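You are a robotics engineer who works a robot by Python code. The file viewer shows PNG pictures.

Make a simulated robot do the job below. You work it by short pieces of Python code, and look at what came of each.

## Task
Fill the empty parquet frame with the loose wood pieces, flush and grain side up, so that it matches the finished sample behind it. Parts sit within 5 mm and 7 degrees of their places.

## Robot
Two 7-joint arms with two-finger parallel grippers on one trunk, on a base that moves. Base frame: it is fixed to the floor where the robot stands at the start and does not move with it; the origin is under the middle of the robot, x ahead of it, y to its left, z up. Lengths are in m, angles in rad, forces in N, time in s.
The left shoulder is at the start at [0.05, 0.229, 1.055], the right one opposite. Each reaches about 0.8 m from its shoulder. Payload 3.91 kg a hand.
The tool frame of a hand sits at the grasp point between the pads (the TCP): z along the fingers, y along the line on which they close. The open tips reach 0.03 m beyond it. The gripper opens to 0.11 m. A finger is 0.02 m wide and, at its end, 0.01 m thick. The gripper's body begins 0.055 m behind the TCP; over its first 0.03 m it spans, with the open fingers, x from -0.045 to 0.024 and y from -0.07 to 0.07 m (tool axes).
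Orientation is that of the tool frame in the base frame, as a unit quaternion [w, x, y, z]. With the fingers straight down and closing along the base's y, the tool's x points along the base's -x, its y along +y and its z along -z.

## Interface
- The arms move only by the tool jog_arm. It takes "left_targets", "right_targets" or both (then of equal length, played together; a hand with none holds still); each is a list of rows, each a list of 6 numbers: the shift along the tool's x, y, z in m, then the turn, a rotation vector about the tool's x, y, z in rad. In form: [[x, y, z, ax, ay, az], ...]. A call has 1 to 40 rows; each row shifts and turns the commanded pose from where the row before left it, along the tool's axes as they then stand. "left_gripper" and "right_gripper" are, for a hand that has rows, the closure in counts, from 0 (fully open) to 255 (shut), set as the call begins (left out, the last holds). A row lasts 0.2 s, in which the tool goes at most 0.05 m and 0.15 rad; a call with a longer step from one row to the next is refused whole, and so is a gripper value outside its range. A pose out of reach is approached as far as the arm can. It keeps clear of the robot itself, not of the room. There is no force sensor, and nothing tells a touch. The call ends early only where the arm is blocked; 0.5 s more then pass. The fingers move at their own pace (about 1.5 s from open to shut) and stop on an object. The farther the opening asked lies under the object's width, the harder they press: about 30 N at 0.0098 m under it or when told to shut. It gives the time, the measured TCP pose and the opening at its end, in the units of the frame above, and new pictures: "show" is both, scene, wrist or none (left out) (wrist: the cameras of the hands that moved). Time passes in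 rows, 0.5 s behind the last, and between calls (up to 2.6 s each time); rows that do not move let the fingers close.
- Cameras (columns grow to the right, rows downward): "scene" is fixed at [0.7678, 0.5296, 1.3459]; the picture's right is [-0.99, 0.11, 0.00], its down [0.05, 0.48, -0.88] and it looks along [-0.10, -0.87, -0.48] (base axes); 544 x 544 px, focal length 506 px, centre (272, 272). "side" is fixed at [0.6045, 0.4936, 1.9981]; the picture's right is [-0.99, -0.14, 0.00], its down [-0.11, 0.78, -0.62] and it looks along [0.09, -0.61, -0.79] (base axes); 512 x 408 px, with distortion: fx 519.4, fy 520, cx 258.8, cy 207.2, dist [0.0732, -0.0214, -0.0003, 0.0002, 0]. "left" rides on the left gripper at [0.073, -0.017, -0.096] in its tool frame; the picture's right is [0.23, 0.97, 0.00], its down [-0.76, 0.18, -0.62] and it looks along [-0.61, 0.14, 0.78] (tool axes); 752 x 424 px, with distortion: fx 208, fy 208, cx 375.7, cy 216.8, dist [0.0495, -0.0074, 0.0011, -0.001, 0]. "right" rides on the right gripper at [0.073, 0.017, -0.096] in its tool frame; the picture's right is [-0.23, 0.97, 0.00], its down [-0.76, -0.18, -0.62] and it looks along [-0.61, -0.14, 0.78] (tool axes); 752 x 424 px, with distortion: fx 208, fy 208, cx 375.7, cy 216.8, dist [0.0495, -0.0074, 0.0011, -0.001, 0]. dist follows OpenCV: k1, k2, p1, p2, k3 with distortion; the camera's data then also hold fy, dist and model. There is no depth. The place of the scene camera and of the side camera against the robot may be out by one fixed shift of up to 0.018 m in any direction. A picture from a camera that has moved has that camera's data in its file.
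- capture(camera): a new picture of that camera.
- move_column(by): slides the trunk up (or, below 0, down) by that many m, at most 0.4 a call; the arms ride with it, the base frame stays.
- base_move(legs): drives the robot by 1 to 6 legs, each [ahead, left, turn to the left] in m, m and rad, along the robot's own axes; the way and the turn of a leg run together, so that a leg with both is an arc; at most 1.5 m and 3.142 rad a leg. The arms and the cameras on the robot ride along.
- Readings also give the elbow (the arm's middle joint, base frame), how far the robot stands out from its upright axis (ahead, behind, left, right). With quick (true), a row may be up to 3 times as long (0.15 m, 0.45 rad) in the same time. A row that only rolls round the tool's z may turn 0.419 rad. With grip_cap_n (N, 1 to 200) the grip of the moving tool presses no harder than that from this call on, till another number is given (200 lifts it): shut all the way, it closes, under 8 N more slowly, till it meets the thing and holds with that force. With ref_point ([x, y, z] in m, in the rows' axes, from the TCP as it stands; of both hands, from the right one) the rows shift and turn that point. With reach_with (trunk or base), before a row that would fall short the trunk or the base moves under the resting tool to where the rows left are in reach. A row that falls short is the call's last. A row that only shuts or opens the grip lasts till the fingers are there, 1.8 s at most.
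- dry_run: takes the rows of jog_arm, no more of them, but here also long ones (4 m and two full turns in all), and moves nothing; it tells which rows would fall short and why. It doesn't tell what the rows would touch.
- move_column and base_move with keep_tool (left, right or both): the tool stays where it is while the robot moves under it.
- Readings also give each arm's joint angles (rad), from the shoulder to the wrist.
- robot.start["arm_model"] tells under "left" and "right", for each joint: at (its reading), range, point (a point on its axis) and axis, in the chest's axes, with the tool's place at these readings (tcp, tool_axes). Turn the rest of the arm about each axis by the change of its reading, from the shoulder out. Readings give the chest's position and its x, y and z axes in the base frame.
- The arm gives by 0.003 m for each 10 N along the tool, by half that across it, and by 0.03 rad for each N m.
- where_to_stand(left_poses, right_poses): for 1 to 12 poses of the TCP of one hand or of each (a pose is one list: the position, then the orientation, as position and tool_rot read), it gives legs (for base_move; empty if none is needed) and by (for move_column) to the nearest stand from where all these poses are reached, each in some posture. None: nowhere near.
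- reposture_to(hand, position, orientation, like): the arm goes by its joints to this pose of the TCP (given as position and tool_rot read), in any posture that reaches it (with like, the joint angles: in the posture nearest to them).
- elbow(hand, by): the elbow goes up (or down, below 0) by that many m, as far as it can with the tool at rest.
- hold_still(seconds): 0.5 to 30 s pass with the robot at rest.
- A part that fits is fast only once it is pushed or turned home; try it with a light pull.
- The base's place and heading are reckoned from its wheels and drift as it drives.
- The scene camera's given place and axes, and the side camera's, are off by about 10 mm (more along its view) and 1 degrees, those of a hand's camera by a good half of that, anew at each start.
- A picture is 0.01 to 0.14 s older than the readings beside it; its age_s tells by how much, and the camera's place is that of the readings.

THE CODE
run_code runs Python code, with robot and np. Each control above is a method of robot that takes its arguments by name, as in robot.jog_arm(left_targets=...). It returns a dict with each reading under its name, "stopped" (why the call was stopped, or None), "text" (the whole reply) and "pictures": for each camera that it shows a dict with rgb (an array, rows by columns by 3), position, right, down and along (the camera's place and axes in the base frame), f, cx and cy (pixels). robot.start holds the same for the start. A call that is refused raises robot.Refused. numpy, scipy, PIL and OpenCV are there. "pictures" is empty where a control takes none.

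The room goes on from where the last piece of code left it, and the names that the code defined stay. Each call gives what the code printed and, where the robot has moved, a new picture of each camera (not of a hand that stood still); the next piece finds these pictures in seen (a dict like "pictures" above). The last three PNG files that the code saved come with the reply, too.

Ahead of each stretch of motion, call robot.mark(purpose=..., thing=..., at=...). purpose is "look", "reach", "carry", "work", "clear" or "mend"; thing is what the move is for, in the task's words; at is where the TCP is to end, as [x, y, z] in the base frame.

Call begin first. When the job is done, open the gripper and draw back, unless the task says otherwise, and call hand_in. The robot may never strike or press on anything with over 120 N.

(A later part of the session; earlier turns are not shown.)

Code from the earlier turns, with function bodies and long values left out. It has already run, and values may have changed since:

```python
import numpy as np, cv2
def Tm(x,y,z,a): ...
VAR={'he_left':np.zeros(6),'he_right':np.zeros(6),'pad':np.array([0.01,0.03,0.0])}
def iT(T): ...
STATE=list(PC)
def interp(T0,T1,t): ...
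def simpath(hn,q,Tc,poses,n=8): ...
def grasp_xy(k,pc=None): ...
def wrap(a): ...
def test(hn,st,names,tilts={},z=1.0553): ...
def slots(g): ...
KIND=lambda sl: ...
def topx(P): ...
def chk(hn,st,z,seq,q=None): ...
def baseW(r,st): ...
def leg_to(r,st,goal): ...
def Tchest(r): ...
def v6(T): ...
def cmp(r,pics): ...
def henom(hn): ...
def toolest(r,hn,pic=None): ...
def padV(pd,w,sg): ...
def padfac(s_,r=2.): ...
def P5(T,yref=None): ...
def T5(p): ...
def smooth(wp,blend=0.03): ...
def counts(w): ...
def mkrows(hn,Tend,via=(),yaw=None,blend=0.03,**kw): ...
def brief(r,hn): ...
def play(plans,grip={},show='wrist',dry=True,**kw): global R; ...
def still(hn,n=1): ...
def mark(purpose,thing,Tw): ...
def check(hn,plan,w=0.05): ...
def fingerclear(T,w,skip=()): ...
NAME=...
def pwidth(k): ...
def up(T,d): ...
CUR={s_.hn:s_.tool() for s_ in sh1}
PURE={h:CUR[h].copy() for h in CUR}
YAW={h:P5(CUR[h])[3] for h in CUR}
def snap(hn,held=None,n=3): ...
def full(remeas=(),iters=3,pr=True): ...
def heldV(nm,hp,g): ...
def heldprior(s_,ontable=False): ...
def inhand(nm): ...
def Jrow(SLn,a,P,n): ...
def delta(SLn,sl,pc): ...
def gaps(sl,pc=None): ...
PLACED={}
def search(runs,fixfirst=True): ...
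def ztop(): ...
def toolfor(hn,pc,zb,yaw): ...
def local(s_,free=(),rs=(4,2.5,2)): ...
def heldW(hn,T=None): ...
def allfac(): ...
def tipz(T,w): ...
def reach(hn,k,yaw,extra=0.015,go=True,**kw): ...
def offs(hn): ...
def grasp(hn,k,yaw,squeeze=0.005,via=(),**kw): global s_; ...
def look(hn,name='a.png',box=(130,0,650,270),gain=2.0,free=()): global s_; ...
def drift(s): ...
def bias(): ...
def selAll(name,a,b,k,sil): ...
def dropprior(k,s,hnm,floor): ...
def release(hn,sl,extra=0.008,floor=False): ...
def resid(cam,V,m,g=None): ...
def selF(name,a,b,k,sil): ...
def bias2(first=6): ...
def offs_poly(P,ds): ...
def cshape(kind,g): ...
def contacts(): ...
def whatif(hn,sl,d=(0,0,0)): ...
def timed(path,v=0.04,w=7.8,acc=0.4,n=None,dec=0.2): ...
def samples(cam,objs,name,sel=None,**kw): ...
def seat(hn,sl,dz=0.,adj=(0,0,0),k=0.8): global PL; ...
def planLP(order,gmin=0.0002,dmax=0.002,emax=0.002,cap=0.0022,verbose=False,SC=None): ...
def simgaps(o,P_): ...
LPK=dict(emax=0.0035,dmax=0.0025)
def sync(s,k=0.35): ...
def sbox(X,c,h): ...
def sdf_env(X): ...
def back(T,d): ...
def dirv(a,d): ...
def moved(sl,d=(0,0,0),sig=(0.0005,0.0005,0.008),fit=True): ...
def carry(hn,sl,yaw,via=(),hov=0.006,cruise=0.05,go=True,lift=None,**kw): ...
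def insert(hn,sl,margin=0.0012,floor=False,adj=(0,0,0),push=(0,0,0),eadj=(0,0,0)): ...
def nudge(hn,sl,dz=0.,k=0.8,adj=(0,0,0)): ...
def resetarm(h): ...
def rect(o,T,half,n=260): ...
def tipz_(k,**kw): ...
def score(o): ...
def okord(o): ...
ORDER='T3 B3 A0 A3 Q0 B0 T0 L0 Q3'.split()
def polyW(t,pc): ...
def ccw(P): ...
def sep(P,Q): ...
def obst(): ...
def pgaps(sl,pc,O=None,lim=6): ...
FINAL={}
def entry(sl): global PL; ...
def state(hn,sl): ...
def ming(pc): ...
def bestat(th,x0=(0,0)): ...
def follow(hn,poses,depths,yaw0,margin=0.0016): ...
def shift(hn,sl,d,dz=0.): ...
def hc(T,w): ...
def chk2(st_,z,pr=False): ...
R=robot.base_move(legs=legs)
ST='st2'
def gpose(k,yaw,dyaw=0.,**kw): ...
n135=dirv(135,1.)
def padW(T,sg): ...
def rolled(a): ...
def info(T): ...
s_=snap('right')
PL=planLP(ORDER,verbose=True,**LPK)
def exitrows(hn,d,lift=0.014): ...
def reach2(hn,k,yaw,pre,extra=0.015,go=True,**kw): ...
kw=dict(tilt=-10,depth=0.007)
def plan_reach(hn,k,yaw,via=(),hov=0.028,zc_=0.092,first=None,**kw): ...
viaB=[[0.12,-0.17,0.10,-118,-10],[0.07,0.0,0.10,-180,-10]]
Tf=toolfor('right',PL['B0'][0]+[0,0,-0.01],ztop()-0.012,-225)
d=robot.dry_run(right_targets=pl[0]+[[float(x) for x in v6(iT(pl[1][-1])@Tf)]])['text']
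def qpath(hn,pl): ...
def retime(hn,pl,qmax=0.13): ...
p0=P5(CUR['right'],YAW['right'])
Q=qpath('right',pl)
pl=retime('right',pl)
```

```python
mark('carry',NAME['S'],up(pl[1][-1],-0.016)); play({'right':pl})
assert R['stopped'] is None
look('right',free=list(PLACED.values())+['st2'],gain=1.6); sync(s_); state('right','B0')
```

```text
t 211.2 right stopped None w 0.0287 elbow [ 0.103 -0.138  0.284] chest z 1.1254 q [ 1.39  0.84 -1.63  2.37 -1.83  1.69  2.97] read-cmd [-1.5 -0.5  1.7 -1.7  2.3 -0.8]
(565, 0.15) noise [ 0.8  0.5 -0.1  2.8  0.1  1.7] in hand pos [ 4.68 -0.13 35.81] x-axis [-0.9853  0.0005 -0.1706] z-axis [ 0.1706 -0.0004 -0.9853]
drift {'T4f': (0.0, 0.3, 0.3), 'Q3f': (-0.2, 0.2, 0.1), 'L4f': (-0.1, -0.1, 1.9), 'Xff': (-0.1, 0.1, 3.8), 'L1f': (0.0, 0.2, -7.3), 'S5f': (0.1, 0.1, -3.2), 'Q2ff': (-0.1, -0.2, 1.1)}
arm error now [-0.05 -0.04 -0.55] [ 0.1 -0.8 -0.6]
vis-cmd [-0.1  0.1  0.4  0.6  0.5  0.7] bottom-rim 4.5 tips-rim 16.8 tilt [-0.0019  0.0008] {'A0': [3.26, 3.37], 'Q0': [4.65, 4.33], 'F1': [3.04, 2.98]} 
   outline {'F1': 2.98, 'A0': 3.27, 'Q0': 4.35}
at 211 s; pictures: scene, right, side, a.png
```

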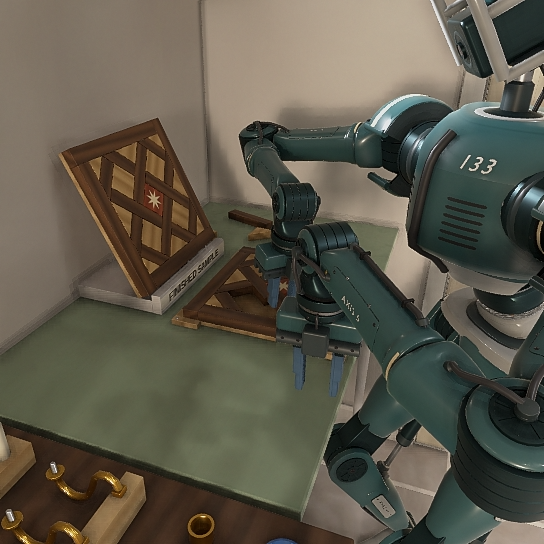

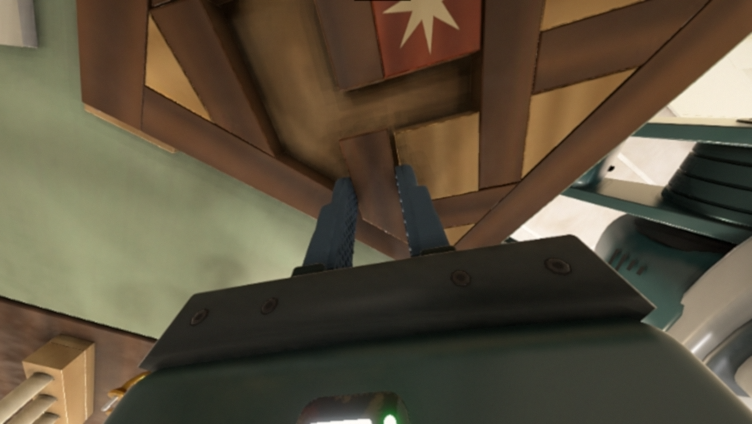

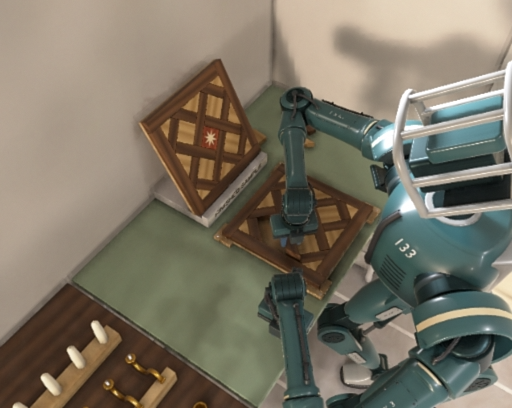

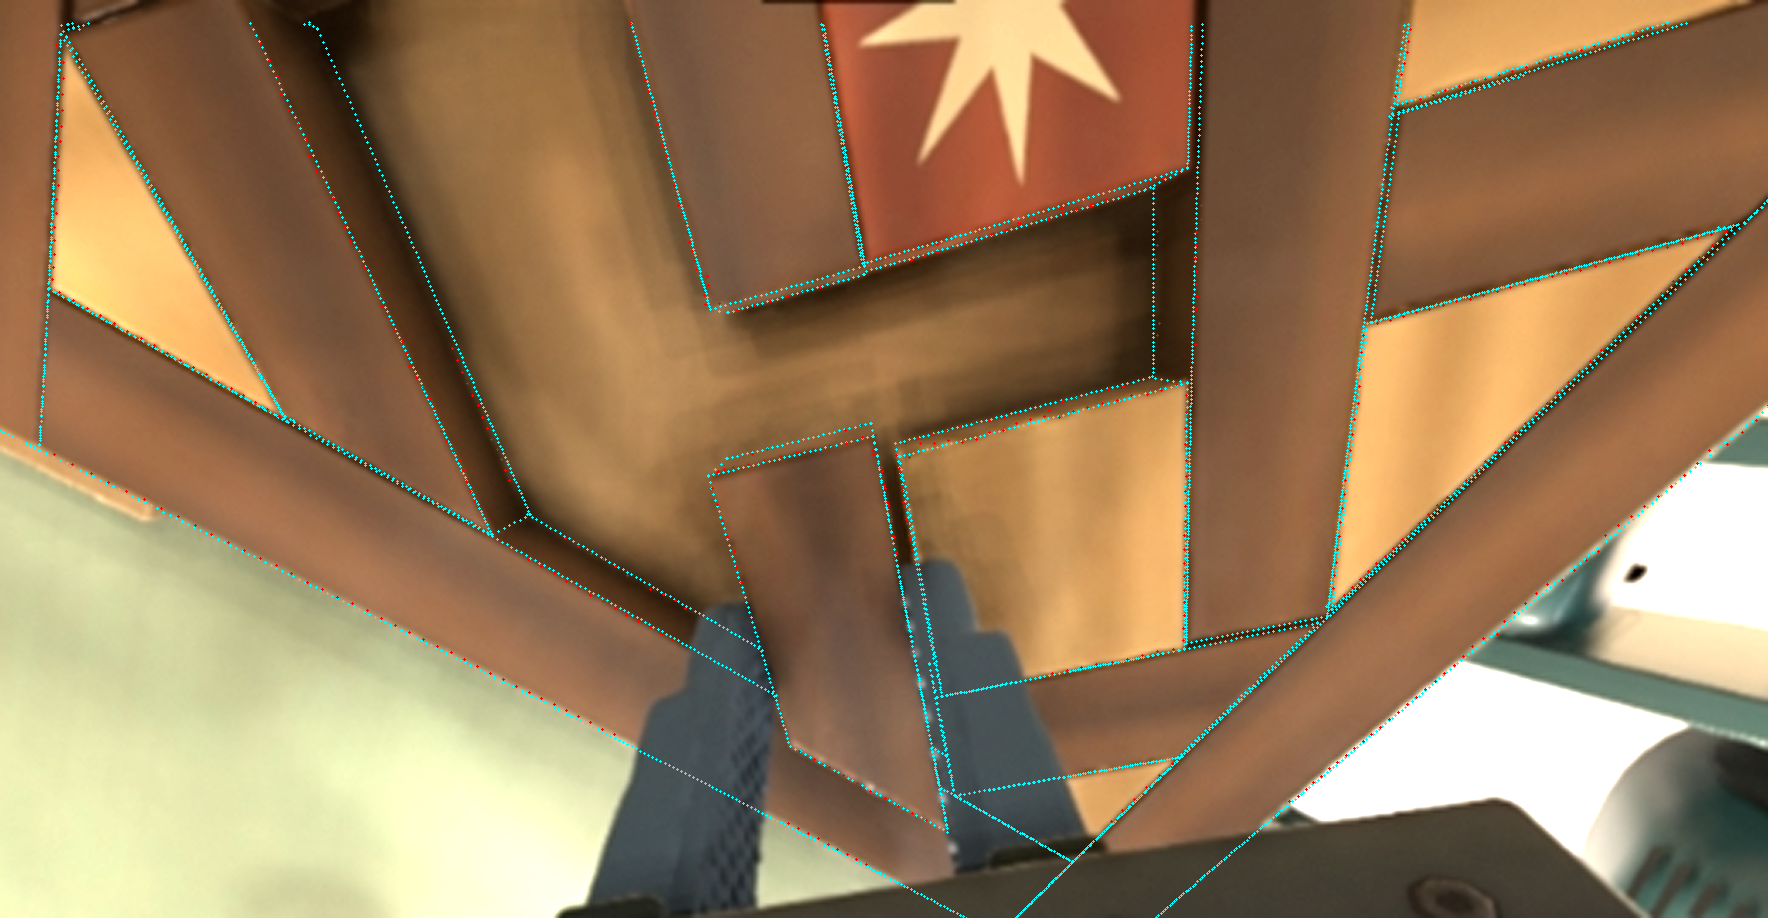

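```python
print(gaps('Q0'),gaps('A0')); PL=planLP(ORDER,verbose=True,**LPK)
for sl in ('B0','L0'): 
    VAR['_w']=PL['B0'][0]; print(sl,gaps(sl,PL[sl][0]),((polyW({'B':'S'}.get(sl[0],sl[0]),PL[sl][0])@n135[:2])*1e3).round(1))
VAR.pop('_w')
print({k:((obst()[k]@n135[:2])*1e3).round(1) for k in('Q0','X','L3')})
insert('right','B0',margin=0.0016,push=dirv(135,0.0002))
look('right',free=[]); state('right','B0'); whatif('right','B0')
```

```text
{'A0': [-0.0, -0.11], 'L1': [0.74, 0.38]} {'Q0': [-0.0, -0.11], 'L1': [1.22, 1.35], 'F1': [-0.04], 'C1': [-0.05, 0.08], 'F2': [0.56, 0.66]}
B0 d [-0.4  0.1 -0. ] entry [ 3.5 -1.3] clear 1.79 slack 0.0
T0 d [-0.3  0.2 -0. ] entry [ 3.5 -1.9] clear 2.09 slack 0.0
L0 d [-0.5  0.3 -0. ] entry [-0.  -0.6] clear 1.03 slack 0.0
Q3 d [-0.5 -0.4 -0. ] entry [-0. -0.] clear 1.34 slack 0.0
B0 {'A0': [0.21, 0.28], 'Q0': [1.6, 1.36], 'F1': [0.53, 0.53]} [ 58.8 114.  143.1  58.8]
L0 {'Q0': [1.75, 1.52], 'L1': [1.47, 1.53], 'L3': [1.49, 1.47], 'X': [1.75, 1.92], 'F1': [0.4], 'A3': [1.82, 1.53]} [29.1 29.1 58.2 58.2]
{'Q0': array([ 59.9, 115.2, 115. ,  59.7]), 'X': array([ 27.1,  27.3, -28. , -28.1]), 'L3': array([  27.6, -113.5, -113.4,   27.6])}
clear {'B0': 1.8, 'T0': 2.1, 'L0': 1.0, 'Q3': 1.3}
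entry offset [ 6.8 -2.7] {'F1': 3.21, 'A0': 3.11, 'Q0': 4.27}
now {'A0': [3.29, 3.38], 'Q0': [4.68, 4.39], 'F1': [3.02, 2.98]} 
entry {'A0': [3.11, 3.18], 'Q0': [4.5, 4.26], 'F1': [3.21, 3.21]} 
final {'A0': [0.21, 0.28], 'Q0': [1.6, 1.36], 'F1': [0.39, 0.39]} drop 0.0095
t 212.4 right stopped None w 0.0287 elbow [ 0.102 -0.13   0.277] chest z 1.1254 q [ 1.35  0.81 -1.66  2.36 -1.88  1.68  2.99] read-cmd [ 0.  -0.4 -0.1 -2.   2.5 -0.1]
(564, 0.12) noise [ 0.8 -0.4 -0.6  1.  -1.3  0.7] in hand pos [ 4.61 -0.15 35.74] x-axis [-0.9853  0.     -0.171 ] z-axis [ 0.171  -0.0005 -0.9853]
drift {'T4f': (-0.1, 0.2, -0.3), 'L4f': (0.0, 0.0, -3.8), 'Xff': (-0.0, 0.0, 2.2), 'L1f': (0.3, 0.3, -6.3), 'S5f': (0.1, 0.1, -4.6), 'Q2ff': (0.0, -0.1, -3.8)}
vis-cmd [ 0.6 -0.7 -1.1 -1.5  1.4  0.7] bottom-rim -9.5 tips-rim 2.8 tilt [0.0004 0.0018] {'A0': [0.88, 0.99], 'Q0': [2.27, 1.95], 'F1': [0.17, 0.11]} 
   outline {'F1': 0.11, 'C1': 1.15, 'A0': 0.88, 'Q0': 1.95}
offset [ 0.2  0.4 -1.5] clear {'T0': 1.8, 'L0': 0.9, 'Q3': 1.3}
at 212 s; pictures: scene, right, side, a.png
```

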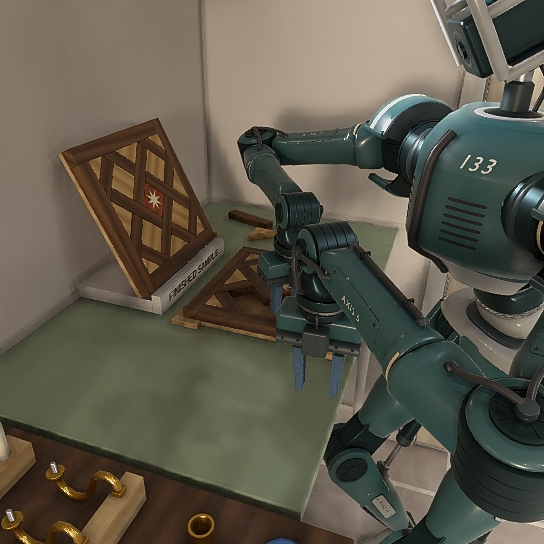

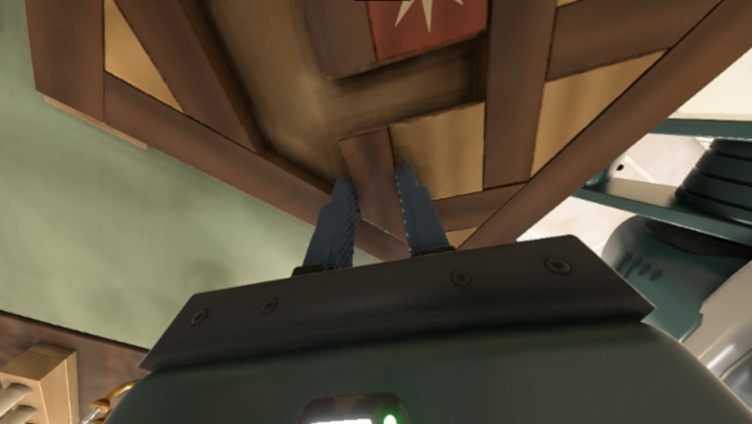

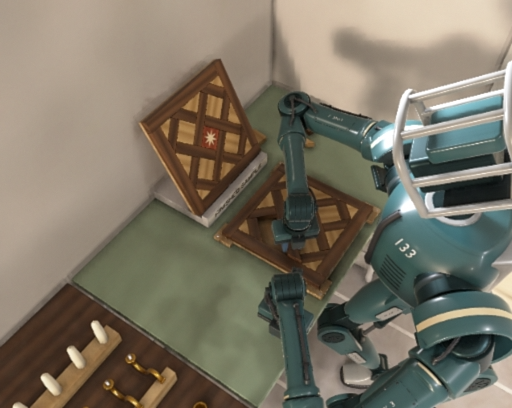

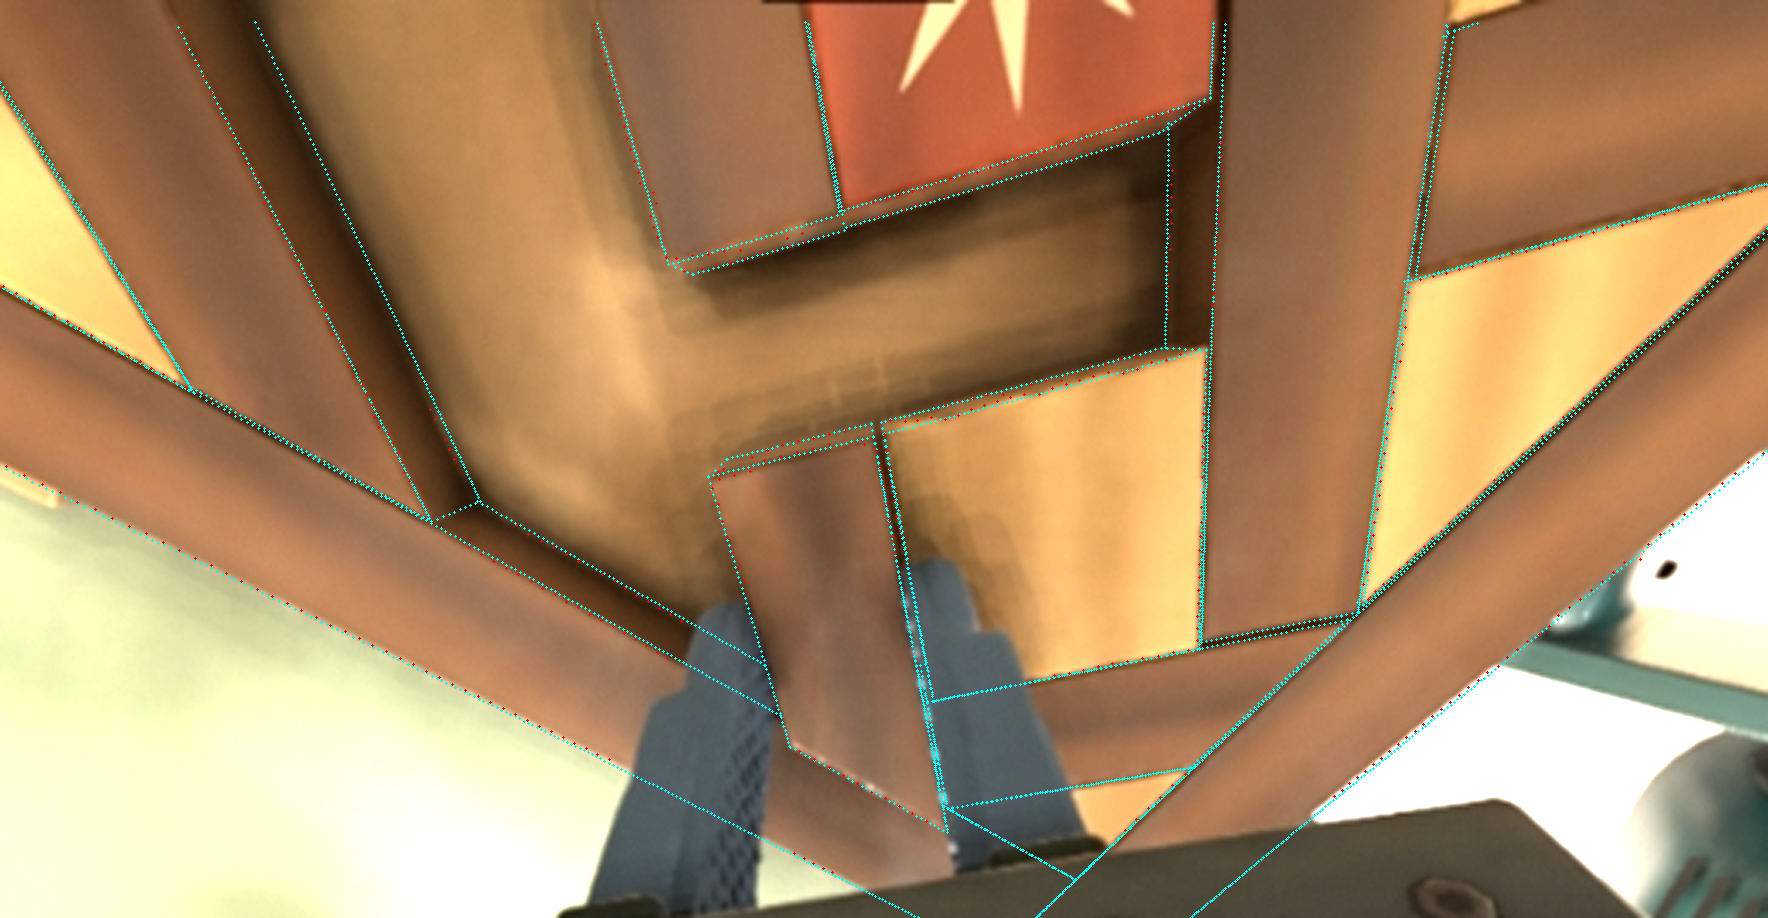

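```python
sync(s_); shift('right','B0',np.array([-0.0013,-0.0001,0.]),dz=0.0012); print(((polyW('S',heldW('right',s_.tool())[0])@n135[:2])*1e3).round(1))
```

```text
arm error now [0.43 0.06 0.45] [-1.5 -0.2 -0.4]
shift [-1.  1.  1.  0.  0.  0.]
t 212.8 right stopped None w 0.0287 elbow [ 0.1   -0.127  0.274] chest z 1.1254 q [ 1.35  0.81 -1.66  2.36 -1.88  1.68  3.  ] read-cmd [-0.  -0.8  0.2 -1.6  2.3 -1.1]
(560, 0.11) noise [ 0.   0.4 -0.4 -0.3 -1.5  0.3] in hand pos [ 4.58 -0.15 35.69] x-axis [-0.9852 -0.0004 -0.1712] z-axis [ 0.1712 -0.0006 -0.9852]
drift {'T4f': (-0.1, 0.2, 0.2), 'L4f': (-0.0, -0.0, -0.0), 'Xff': (-0.0, 0.0, 1.7), 'L1f': (0.3, 0.3, -8.1), 'S5f': (0.0, 0.0, 0.2), 'Q2ff': (0.0, -0.1, -3.4)}
vis-cmd [-0.2 -0.7 -0.4 -1.4  0.9 -0.1] bottom-rim -10.6 tips-rim 1.6 tilt [0.0011 0.0017] {'A0': [0.31, 0.42], 'Q0': [1.7, 1.37], 'F1': [-0.35, -0.42]} 
   outline {'F1': -0.41, 'C1': 0.43, 'A0': 0.31, 'Q0': 1.37}
offset [-1.2  0.9 -1.6] clear {'T0': 2.0, 'L0': 1.0, 'Q3': 1.3}
[ 59.9 115.2 144.3  60. ]
at 213 s; pictures: scene, side, a.png
```

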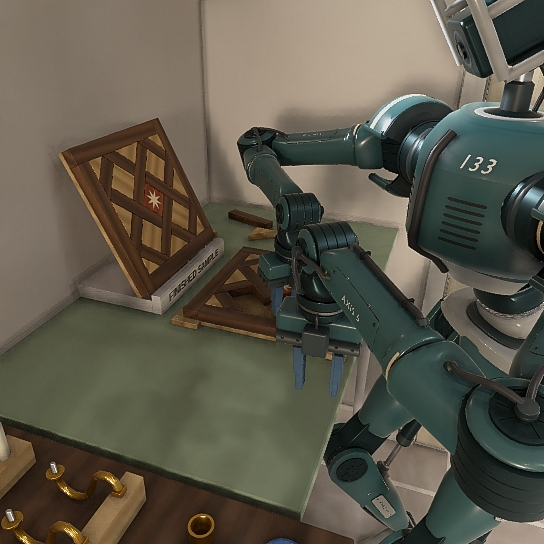

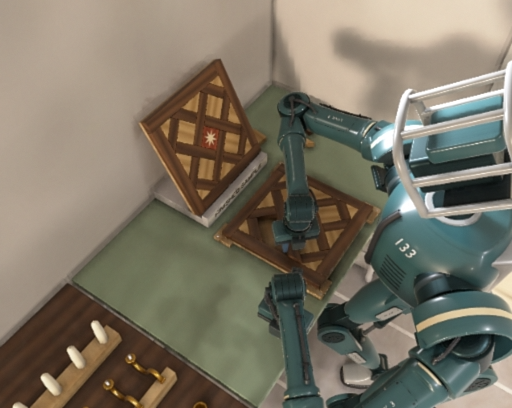

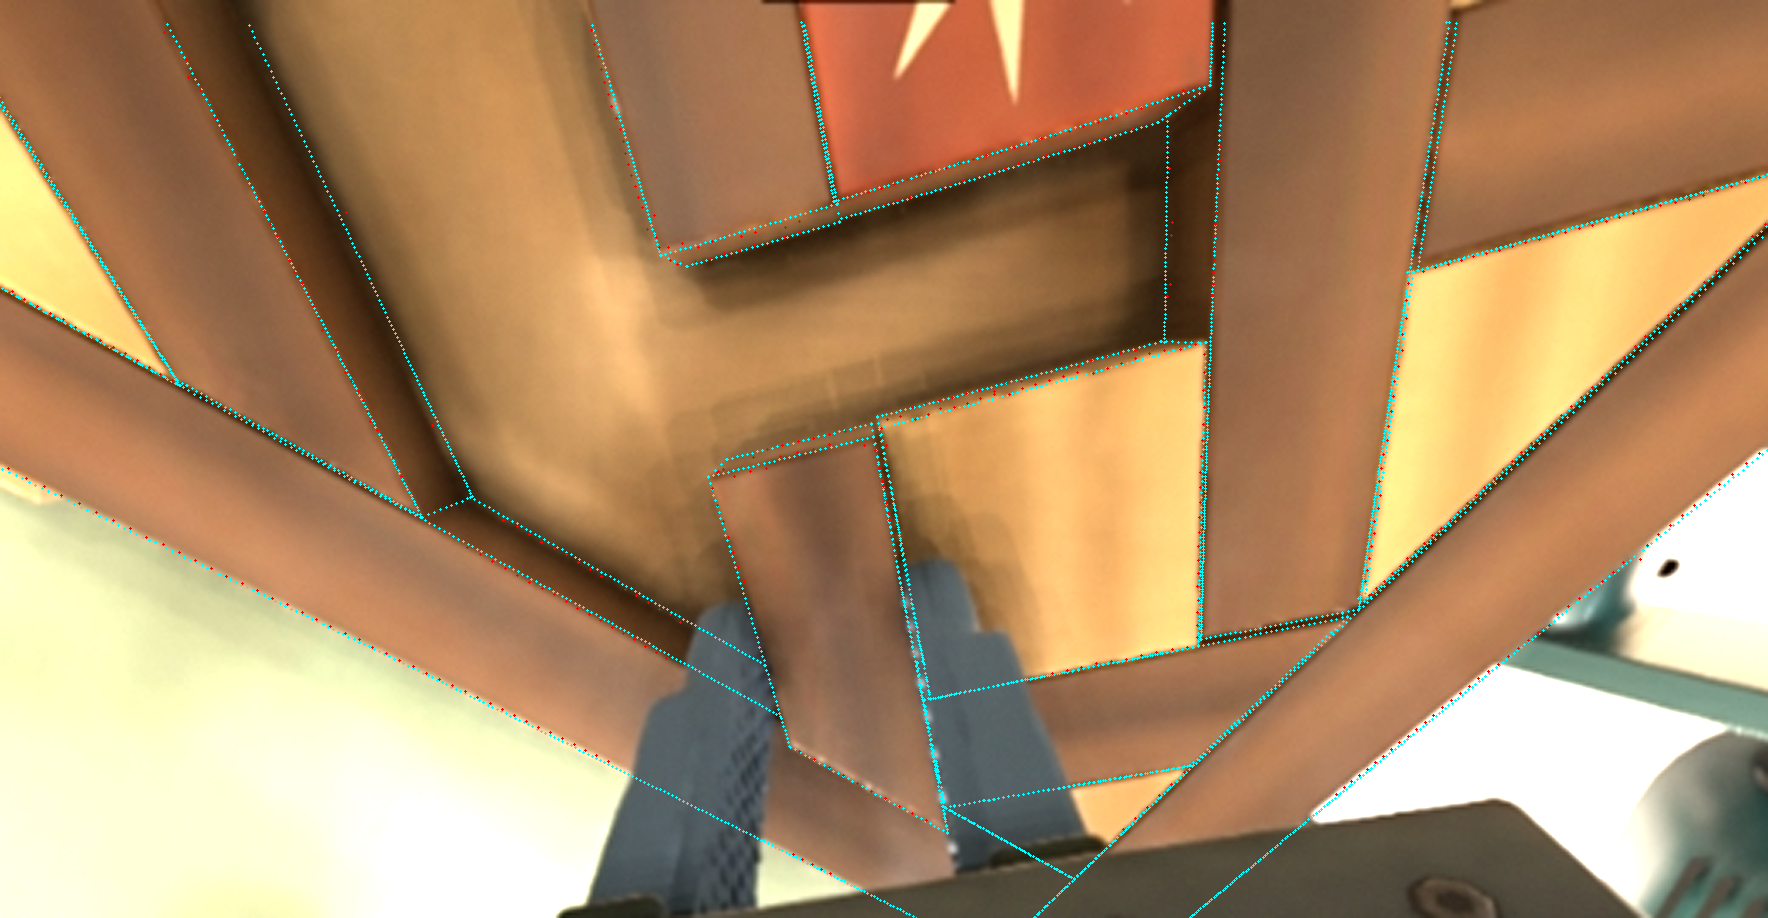

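```python
sync(s_); release('right','B0',0.008); print(pgaps('B0',VAR[PLACED['B0']]),((obst()['B0']@n135[:2])*1e3).round(1)); planLP(ORDER,**LPK)
_play=play
def reach(hn,k,yaw,extra=0.015,go=True,qmax=0.17,**kw):
    pl,Tg=plan_reach(hn,k,yaw,**kw); pl=retime(hn,pl,qmax); check(hn,pl,pwidth(k)+extra); print('fingers',fingerclear(Tg,pwidth(k)+extra))
    if not go: return pl
    mark('reach',NAME[k[0]],Tg); play({hn:pl},{hn:pwidth(k)+extra}); assert R['stopped'] is None
RV=dict(v=0.042,acc=0.28)
viaT=[[0.06,0.065,0.10,-200,-3],[0.115,-0.07,0.10,-168,0]]
pl=reach('right','T3',-139,go=False,via=viaT); print(qpath('right',pl).round(2)); print(robot.dry_run(right_targets=pl[0])['text'])
```

```text
arm error now [0.26 0.46 0.3 ] [-1.3  0.1  0. ]
t 213.4 right stopped None w 0.0377 elbow [ 0.102 -0.131  0.273] chest z 1.1254 q [ 1.35  0.81 -1.66  2.37 -1.88  1.68  3.  ] read-cmd [-0.3  0.   0.9  2.  -2.5 -1. ]
(568, 0.12) noise [ 0.2  0.3 -1.   1.1 -1.2  0.1] 
drift {'T4f': (-0.1, 0.1, 0.7), 'L4f': (-0.1, -0.1, 1.8), 'Xff': (-0.0, 0.0, -0.3), 'L1f': (0.2, 0.2, -5.8), 'S5f': (0.2, 0.2, 1.0), 'Q2ff': (0.1, -0.1, -6.2), 'S6f': (0.1, -0.1, -1.9)}
moved [-0.  -0.6 -3.1] {'A0': [-0.01, 0.2], 'Q0': [1.38, 0.87], 'F1': [0.18, -0.02]}
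arm error now [-0.39  0.17  0.04] [4.2 0.6 0.2]
{'F1': -0.01, 'C1': 0.2, 'A0': -0.01, 'Q0': 0.88} [ 59.5 114.7 144.   59.6]
clear {'T0': 2.2, 'L0': 1.0, 'Q3': 1.3}
retime 17 -> 24 max dq 0.28 j4 max 2.39 j7 -0.27 3.00
check right 24 rows; err 0.000 q [ 1.42  1.97 -1.68  1.78 -1.56  1.31 -0.27] elbow [-0.11  -0.389  0.339] arm [0.191 0.036 0.132 0.184 0.176] hand [0.148 0.153 0.048 0.065]
fingers {'T3': 0.0053}
[[ 1.35  0.81 -1.66  2.37 -1.88  1.68  3.  ]
 [ 1.37  0.81 -1.63  2.38 -1.84  1.7   3.  ]
 [ 1.4   0.86 -1.61  2.39 -1.8   1.7   2.92]
 [ 1.42  0.92 -1.59  2.38 -1.79  1.67  2.78]
 [ 1.43  0.99 -1.59  2.36 -1.78  1.64  2.61]
 [ 1.44  1.05 -1.58  2.33 -1.77  1.6   2.45]
 [ 1.44  1.11 -1.57  2.3  -1.76  1.57  2.29]
 [ 1.45  1.16 -1.57  2.26 -1.73  1.55  2.12]
 [ 1.45  1.23 -1.57  2.26 -1.72  1.53  1.97]
 [ 1.45  1.3  -1.57  2.25 -1.71  1.51  1.8 ]
 [ 1.45  1.38 -1.57  2.25 -1.7   1.49  1.64]
 [ 1.44  1.45 -1.57  2.24 -1.68  1.48  1.48]
 [ 1.44  1.51 -1.57  2.22 -1.67  1.47  1.32]
 [ 1.44  1.57 -1.57  2.2  -1.66  1.46  1.15]
 [ 1.44  1.63 -1.57  2.17 -1.64  1.45  0.99]
 [ 1.44  1.7  -1.58  2.15 -1.63  1.44  0.83]
 [ 1.43  1.76 -1.58  2.12 -1.63  1.43  0.67]
 [ 1.43  1.82 -1.59  2.08 -1.62  1.42  0.5 ]
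 [ 1.43  1.87 -1.6   2.04 -1.61  1.41  0.34]
 [ 1.43  1.92 -1.6   1.98 -1.59  1.4   0.18]
 [ 1.42  1.95 -1.61  1.92 -1.58  1.39  0.02]
 [ 1.42  1.97 -1.62  1.86 -1.57  1.38 -0.13]
 [ 1.42  1.98 -1.63  1.81 -1.56  1.36 -0.24]
 [ 1.42  1.98 -1.67  1.79 -1.56  1.33 -0.27]
 [ 1.42  1.97 -1.68  1.78 -1.56  1.31 -0.27]]
every row is in reach
at 213 s; pictures: scene, right, side, b.png
```

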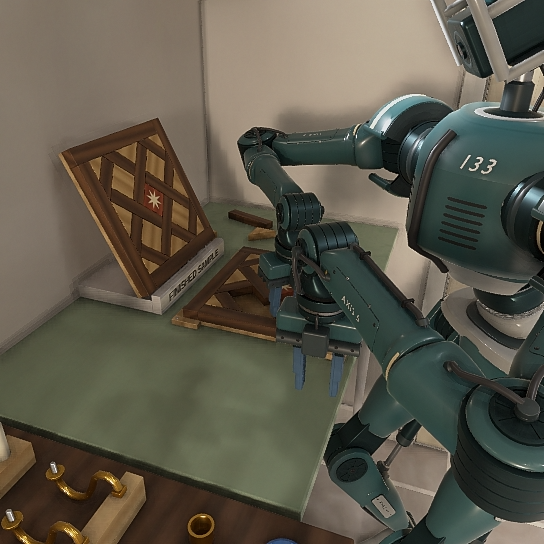

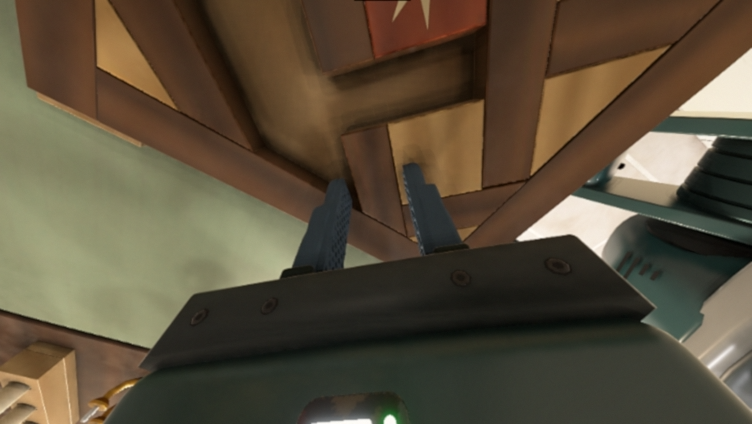

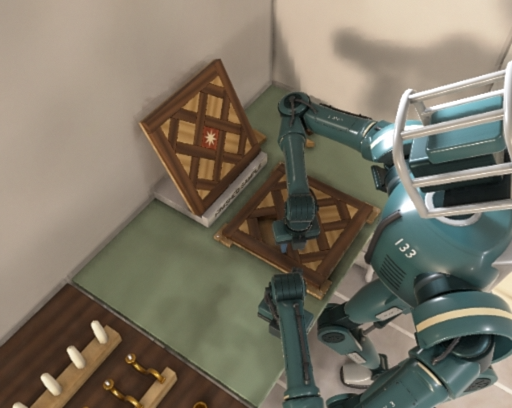

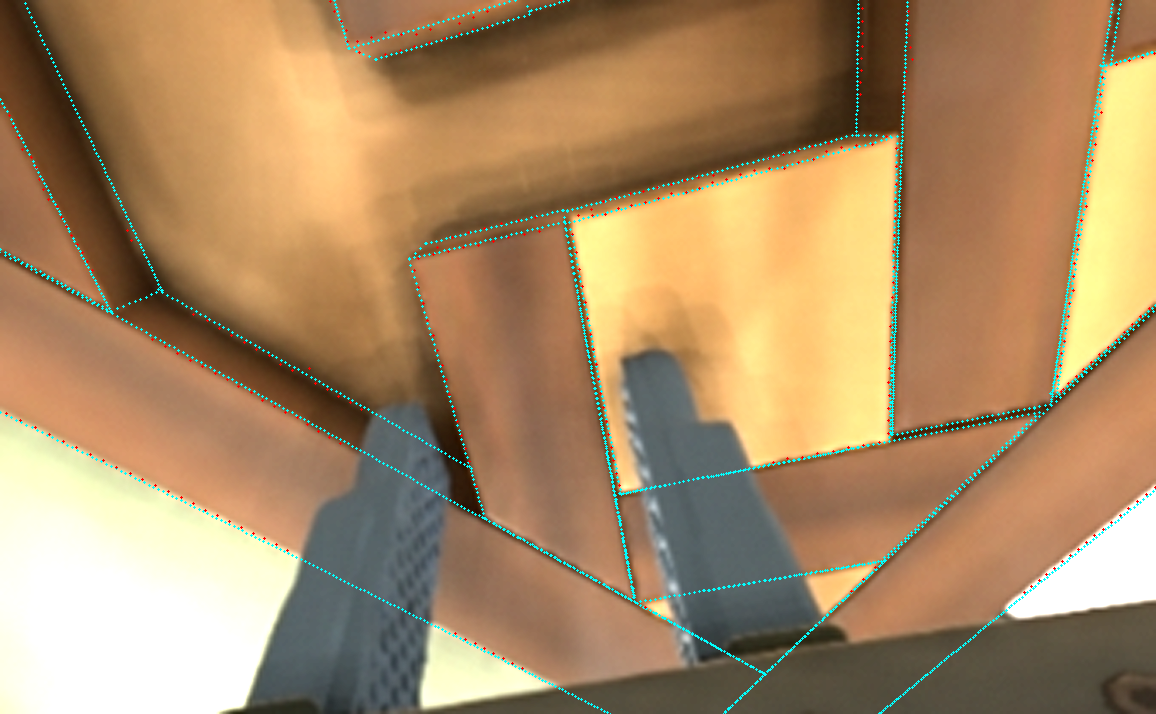

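```python
import inspect
viaT=[[0.06,0.065,0.10,-200,-3],[0.115,-0.07,0.10,-168,0]]
pl=reach('right','T3',-139,via=viaT,go=False)
print(STATE); print(VAR['T3'],VAR['L3'],VAR['Q4'])
```

```text
retime 17 -> 24 max dq 0.28 j4 max 2.39 j7 -0.27 3.00
check right 24 rows; err 0.000 q [ 1.42  1.97 -1.68  1.78 -1.56  1.31 -0.27] elbow [-0.11  -0.389  0.339] arm [0.191 0.036 0.132 0.184 0.176] hand [0.148 0.153 0.048 0.065]
fingers {'T3': 0.0053}
['L3', 'Q4', 'T3', 'S8f', 'S7f', 'T4f', 'Q3f', 'L4f', 'L2ff', 'T1ff', 'S1f', 'S2f', 'Q1f', 'Xff', 'L1f', 'T2ff', 'S4f', 'S3fff', 'S5f', 'Q2ff', 'S6f']
[ 0.14727189 -0.26676826 -2.42347489] [ 0.21934246 -0.36141033 -0.32277451] [ 0.29214849 -0.20812768 -0.15407378]
at 213 s; pictures: none, as the robot has not moved
```

```python
reach('right','T3',-139,via=viaT); look('right',free=['T3','L3','Q4','st2'])
print(VAR['T3'])
```

```text
retime 17 -> 24 max dq 0.28 j4 max 2.39 j7 -0.27 3.00
check right 24 rows; err 0.000 q [ 1.42  1.97 -1.68  1.78 -1.56  1.31 -0.27] elbow [-0.11  -0.389  0.339] arm [0.191 0.036 0.132 0.184 0.176] hand [0.148 0.153 0.048 0.065]
fingers {'T3': 0.0053}
t 218.5 right stopped None w 0.0534 elbow [-0.105 -0.39   0.345] chest z 1.1257 q [ 1.4   1.97 -1.67  1.78 -1.55  1.31 -0.28] read-cmd [-0.2  0.6 -0.5  4.8 -1.9 -1.1]
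(431, 0.12) noise [ 0.2  1.   0.4  0.2  3.  -1.1] 
drift {'Q3f': (-0.2, -0.1, 2.9), 'T1ff': (-0.0, -0.0, -1.6), 'Q1f': (-0.1, 0.3, -2.4)}
[ 0.14725449 -0.26675534 -2.42357212]
at 219 s; pictures: scene, right, side, a.png
```

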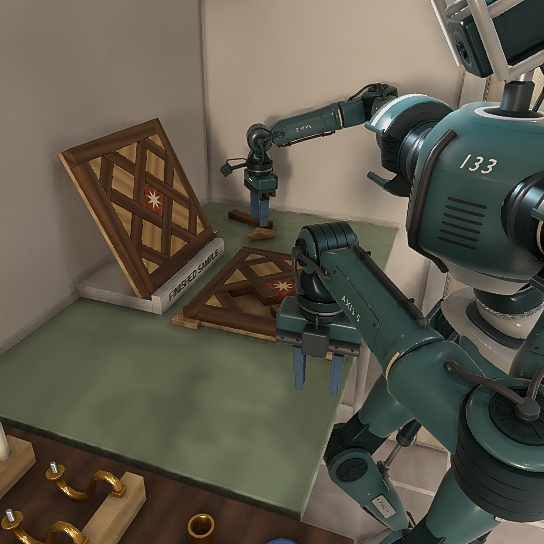

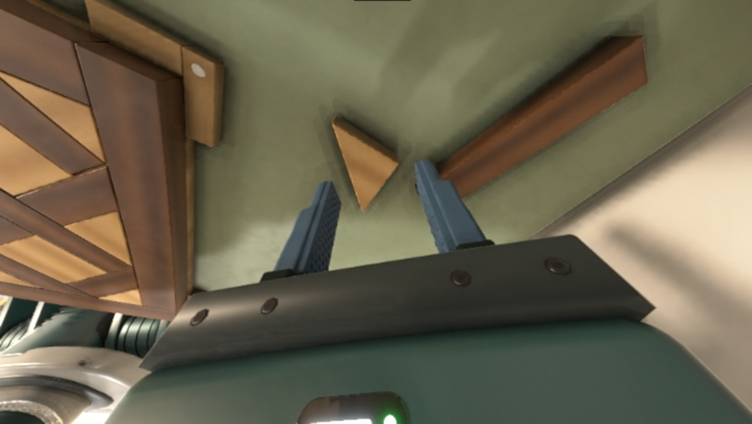

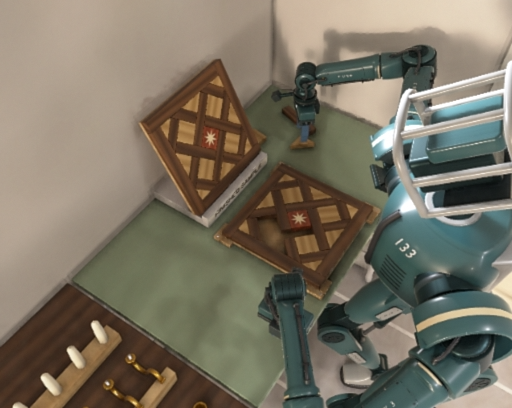

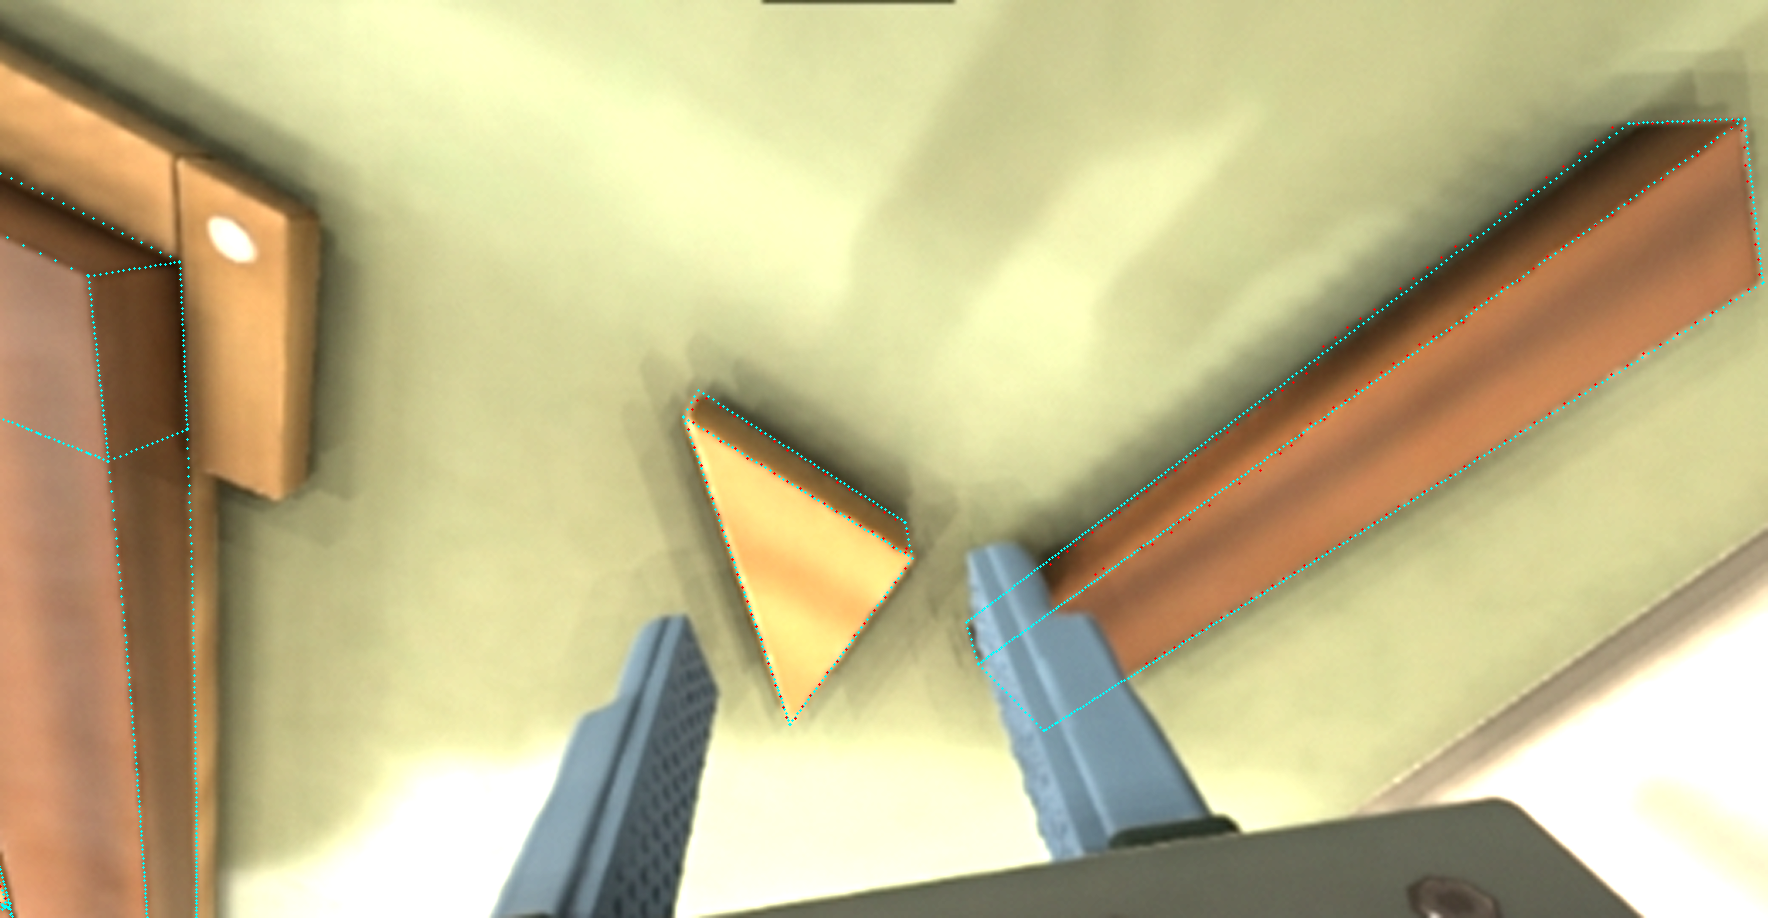

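```python
print(ORDER,LPK,FINAL.keys())
pc,en=entry('T0'); print(pc,en,gaps('T0',pc),pgaps('T0',pc))
for k in ['T4h','T1h','T2h']: print(k,inhand(k))
```

```text
['T3', 'B3', 'A0', 'A3', 'Q0', 'B0', 'T0', 'L0', 'Q3'] {'emax': 0.0035, 'dmax': 0.0025} dict_keys(['B3'])
clear {'T0': 2.2, 'L0': 1.0, 'Q3': 1.3}
entry offset [ 3.2 -2.6] {'F1': 2.8, 'A3': 1.66, 'B0': 1.63}
[-0.00029853  0.12188641 -3.14159265] [ 0.0032 -0.0026] {'B0': [1.45, 1.18], 'F1': [0.2, 0.2]} {'F1': 0.2, 'A3': 2.28, 'B0': 1.19}
T4h in hand pos [  0.54 -19.72  33.82] x-axis [-1.     -0.0028  0.004 ] z-axis [-0.004  -0.0021 -1.    ]
T1h in hand pos [ 2.17 19.51 33.37] x-axis [ 0.8658  0.0018 -0.5004] z-axis [-0.5004  0.0028 -0.8658]
T2h in hand pos [ 0.   19.52 33.77] x-axis [ 1.      0.0026 -0.0004] z-axis [-0.0004  0.0012 -1.    ]
at 219 s; pictures: none, as the robot has not moved
```

```python
grasp('right','T3',-139,depth=0.0052)
viaC=[[0.115,-0.07,0.085,-165,0]]
pl=carry('right','T0',-180,via=viaC,go=False,acc=0.3,hov=0.005)
pl=retime('right',pl,0.17); print(np.array([P5(T,-160) for T in pl[1]]).round(3))
print(robot.dry_run(right_targets=pl[0])['text'][:400])
```

```text
arm error now [ 0.47 -1.01  0.47] [4.7 2.9 0.6]
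fingers {'T3': 0.0052}
t 219.6 right stopped None w 0.0534 elbow [-0.1   -0.386  0.339] chest z 1.1257 q [ 1.37  1.94 -1.74  1.76 -1.56  1.21 -0.26] read-cmd [-0.6 -0.7  0.5  2.8 -3.5 -0.2]
t 220.3 right stopped None w 0.038 elbow [-0.1   -0.386  0.339] chest z 1.1257 q [ 1.37  1.94 -1.74  1.76 -1.56  1.21 -0.26] read-cmd [-0.5 -0.6  0.6  2.6 -2.2 -0.2]
(427, 0.1) in hand pos [  0.1  -19.78  34.82] x-axis [-1.     -0.0017  0.0015] z-axis [-0.0015 -0.002  -1.    ] width 0.0387
arm error now [-0.36  0.13  0.11] [1.2 2.8 0.9]
clear {'T0': 2.2, 'L0': 1.0, 'Q3': 1.3}
entry offset [ 3.2 -2.6] {'F1': 2.8, 'A3': 1.66, 'B0': 1.63}
entry {'B0': [1.87, 1.6], 'F1': [2.8, 2.8]}
check right 16 rows; err 0.000 q [ 1.38  1.01 -1.58  2.29 -1.76  1.51  1.93] elbow [ 0.091 -0.188  0.291] arm [0.191 0.036 0.13  0.185 0.161] hand [0.148 0.153 0.045 0.059]
piece passes {'F0': 0.012, 'C3': 0.012, 'S2f': 0.012, 'Q1f': 0.012, 'L1f': 0.012, 'T2ff': 0.012}
retime 16 -> 18 max dq 0.21 j4 max 2.32 j7 -0.27 1.93
[[   0.16    -0.281    0.056 -138.873    0.024]
 [   0.16    -0.281    0.078 -138.941    0.024]
 [   0.155   -0.257    0.092 -141.81     0.021]
 [   0.149   -0.229    0.092 -145.385    0.018]
 [   0.142   -0.199    0.091 -149.026    0.015]
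 [   0.136   -0.17     0.09  -152.65     0.011]
 [   0.13    -0.141    0.088 -156.265    0.008]
 [   0.124   -0.111    0.087 -159.891    0.005]
 [   0.116   -0.082    0.086 -163.41     0.003]
 [   0.103   -0.054    0.087 -166.362    0.01 ]
 [   0.086   -0.026    0.089 -168.874    0.022]
 [   0.068    0.002    0.091 -171.301    0.035]
 [   0.049    0.029    0.093 -173.74     0.049]
 [   0.031    0.057    0.095 -176.165    0.063]
 [   0.016    0.08     0.097 -178.156    0.074]
 [   0.005    0.096    0.095 -179.593    0.082]
 [   0.003    0.099    0.084 -179.904    0.084]
 [   0.003    0.099    0.079 -179.904    0.084]]
every row is in reach
at 220 s; pictures: scene, right, side, b.png
```

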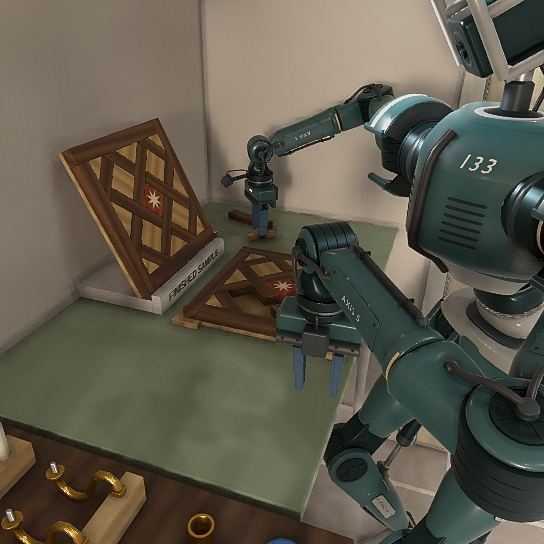

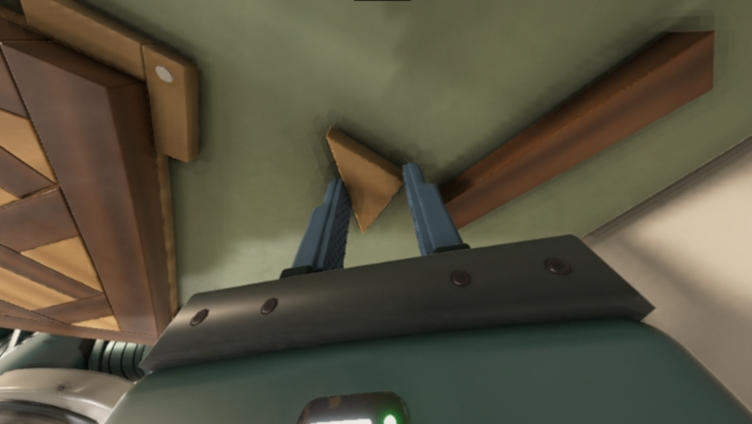

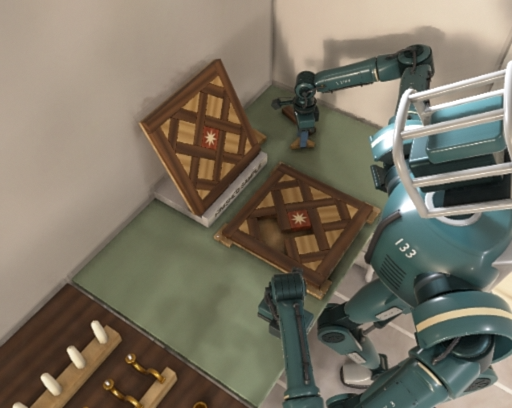

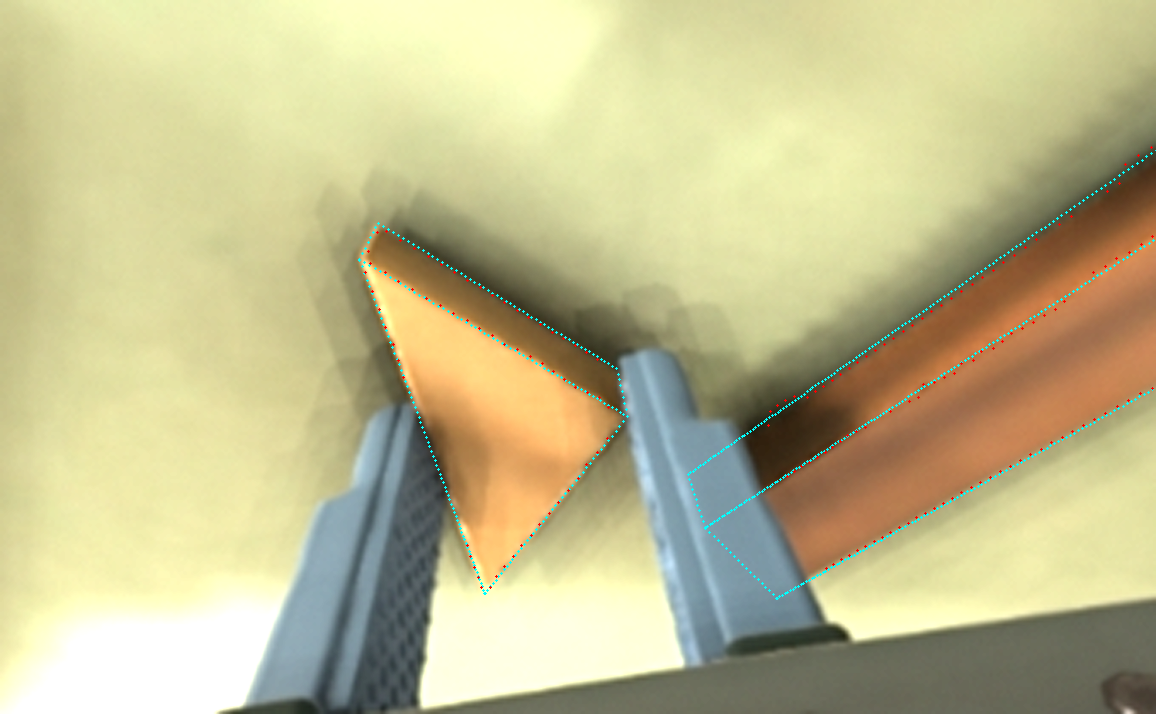

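```python
mark('carry',NAME['T'],up(pl[1][-1],-0.016)); play({'right':pl}); assert R['stopped'] is None
look('right',free=list(PLACED.values())+['st2'],gain=1.6); sync(s_); state('right','T0')
```

```text
t 224.5 right stopped None w 0.0379 elbow [ 0.089 -0.186  0.297] chest z 1.126 q [ 1.42  1.01 -1.63  2.29 -1.75  1.48  1.94] read-cmd [ 0.1 -1.7  0.4  4.1 -1.2  2.9]
(548, 0.11) noise [ 0.1  0.4 -0.9 -0.1  0.  -0.3] in hand pos [  0.19 -19.79  34.71] x-axis [-1.     -0.0021  0.0015] z-axis [-0.0015 -0.0028 -1.    ]
drift {'Q3f': (-0.0, -0.0, -1.0), 'T1ff': (-0.3, -0.1, -1.3), 'Q1f': (0.0, 0.1, 0.1), 'L1f': (-0.0, -0.4, -1.7), 'S4f': (0.1, -0.1, -0.7), 'S5f': (0.1, 0.1, 2.1), 'Q2ff': (0.0, 0.2, -1.8)}
arm error now [-0.06  1.19  0.32] [ 3.   1.3 -2.6]
vis-cmd [ 0.  -0.7 -0.2  3.  -1.3  2.6] bottom-rim 5.7 tips-rim 19.2 tilt [ 0.0015 -0.0028] {'B0': [2.95, 2.85], 'F1': [1.55, 1.28]} 
   outline {'F1': 1.29, 'A3': 0.67, 'B0': 2.87}
at 224 s; pictures: scene, right, side, a.png
```

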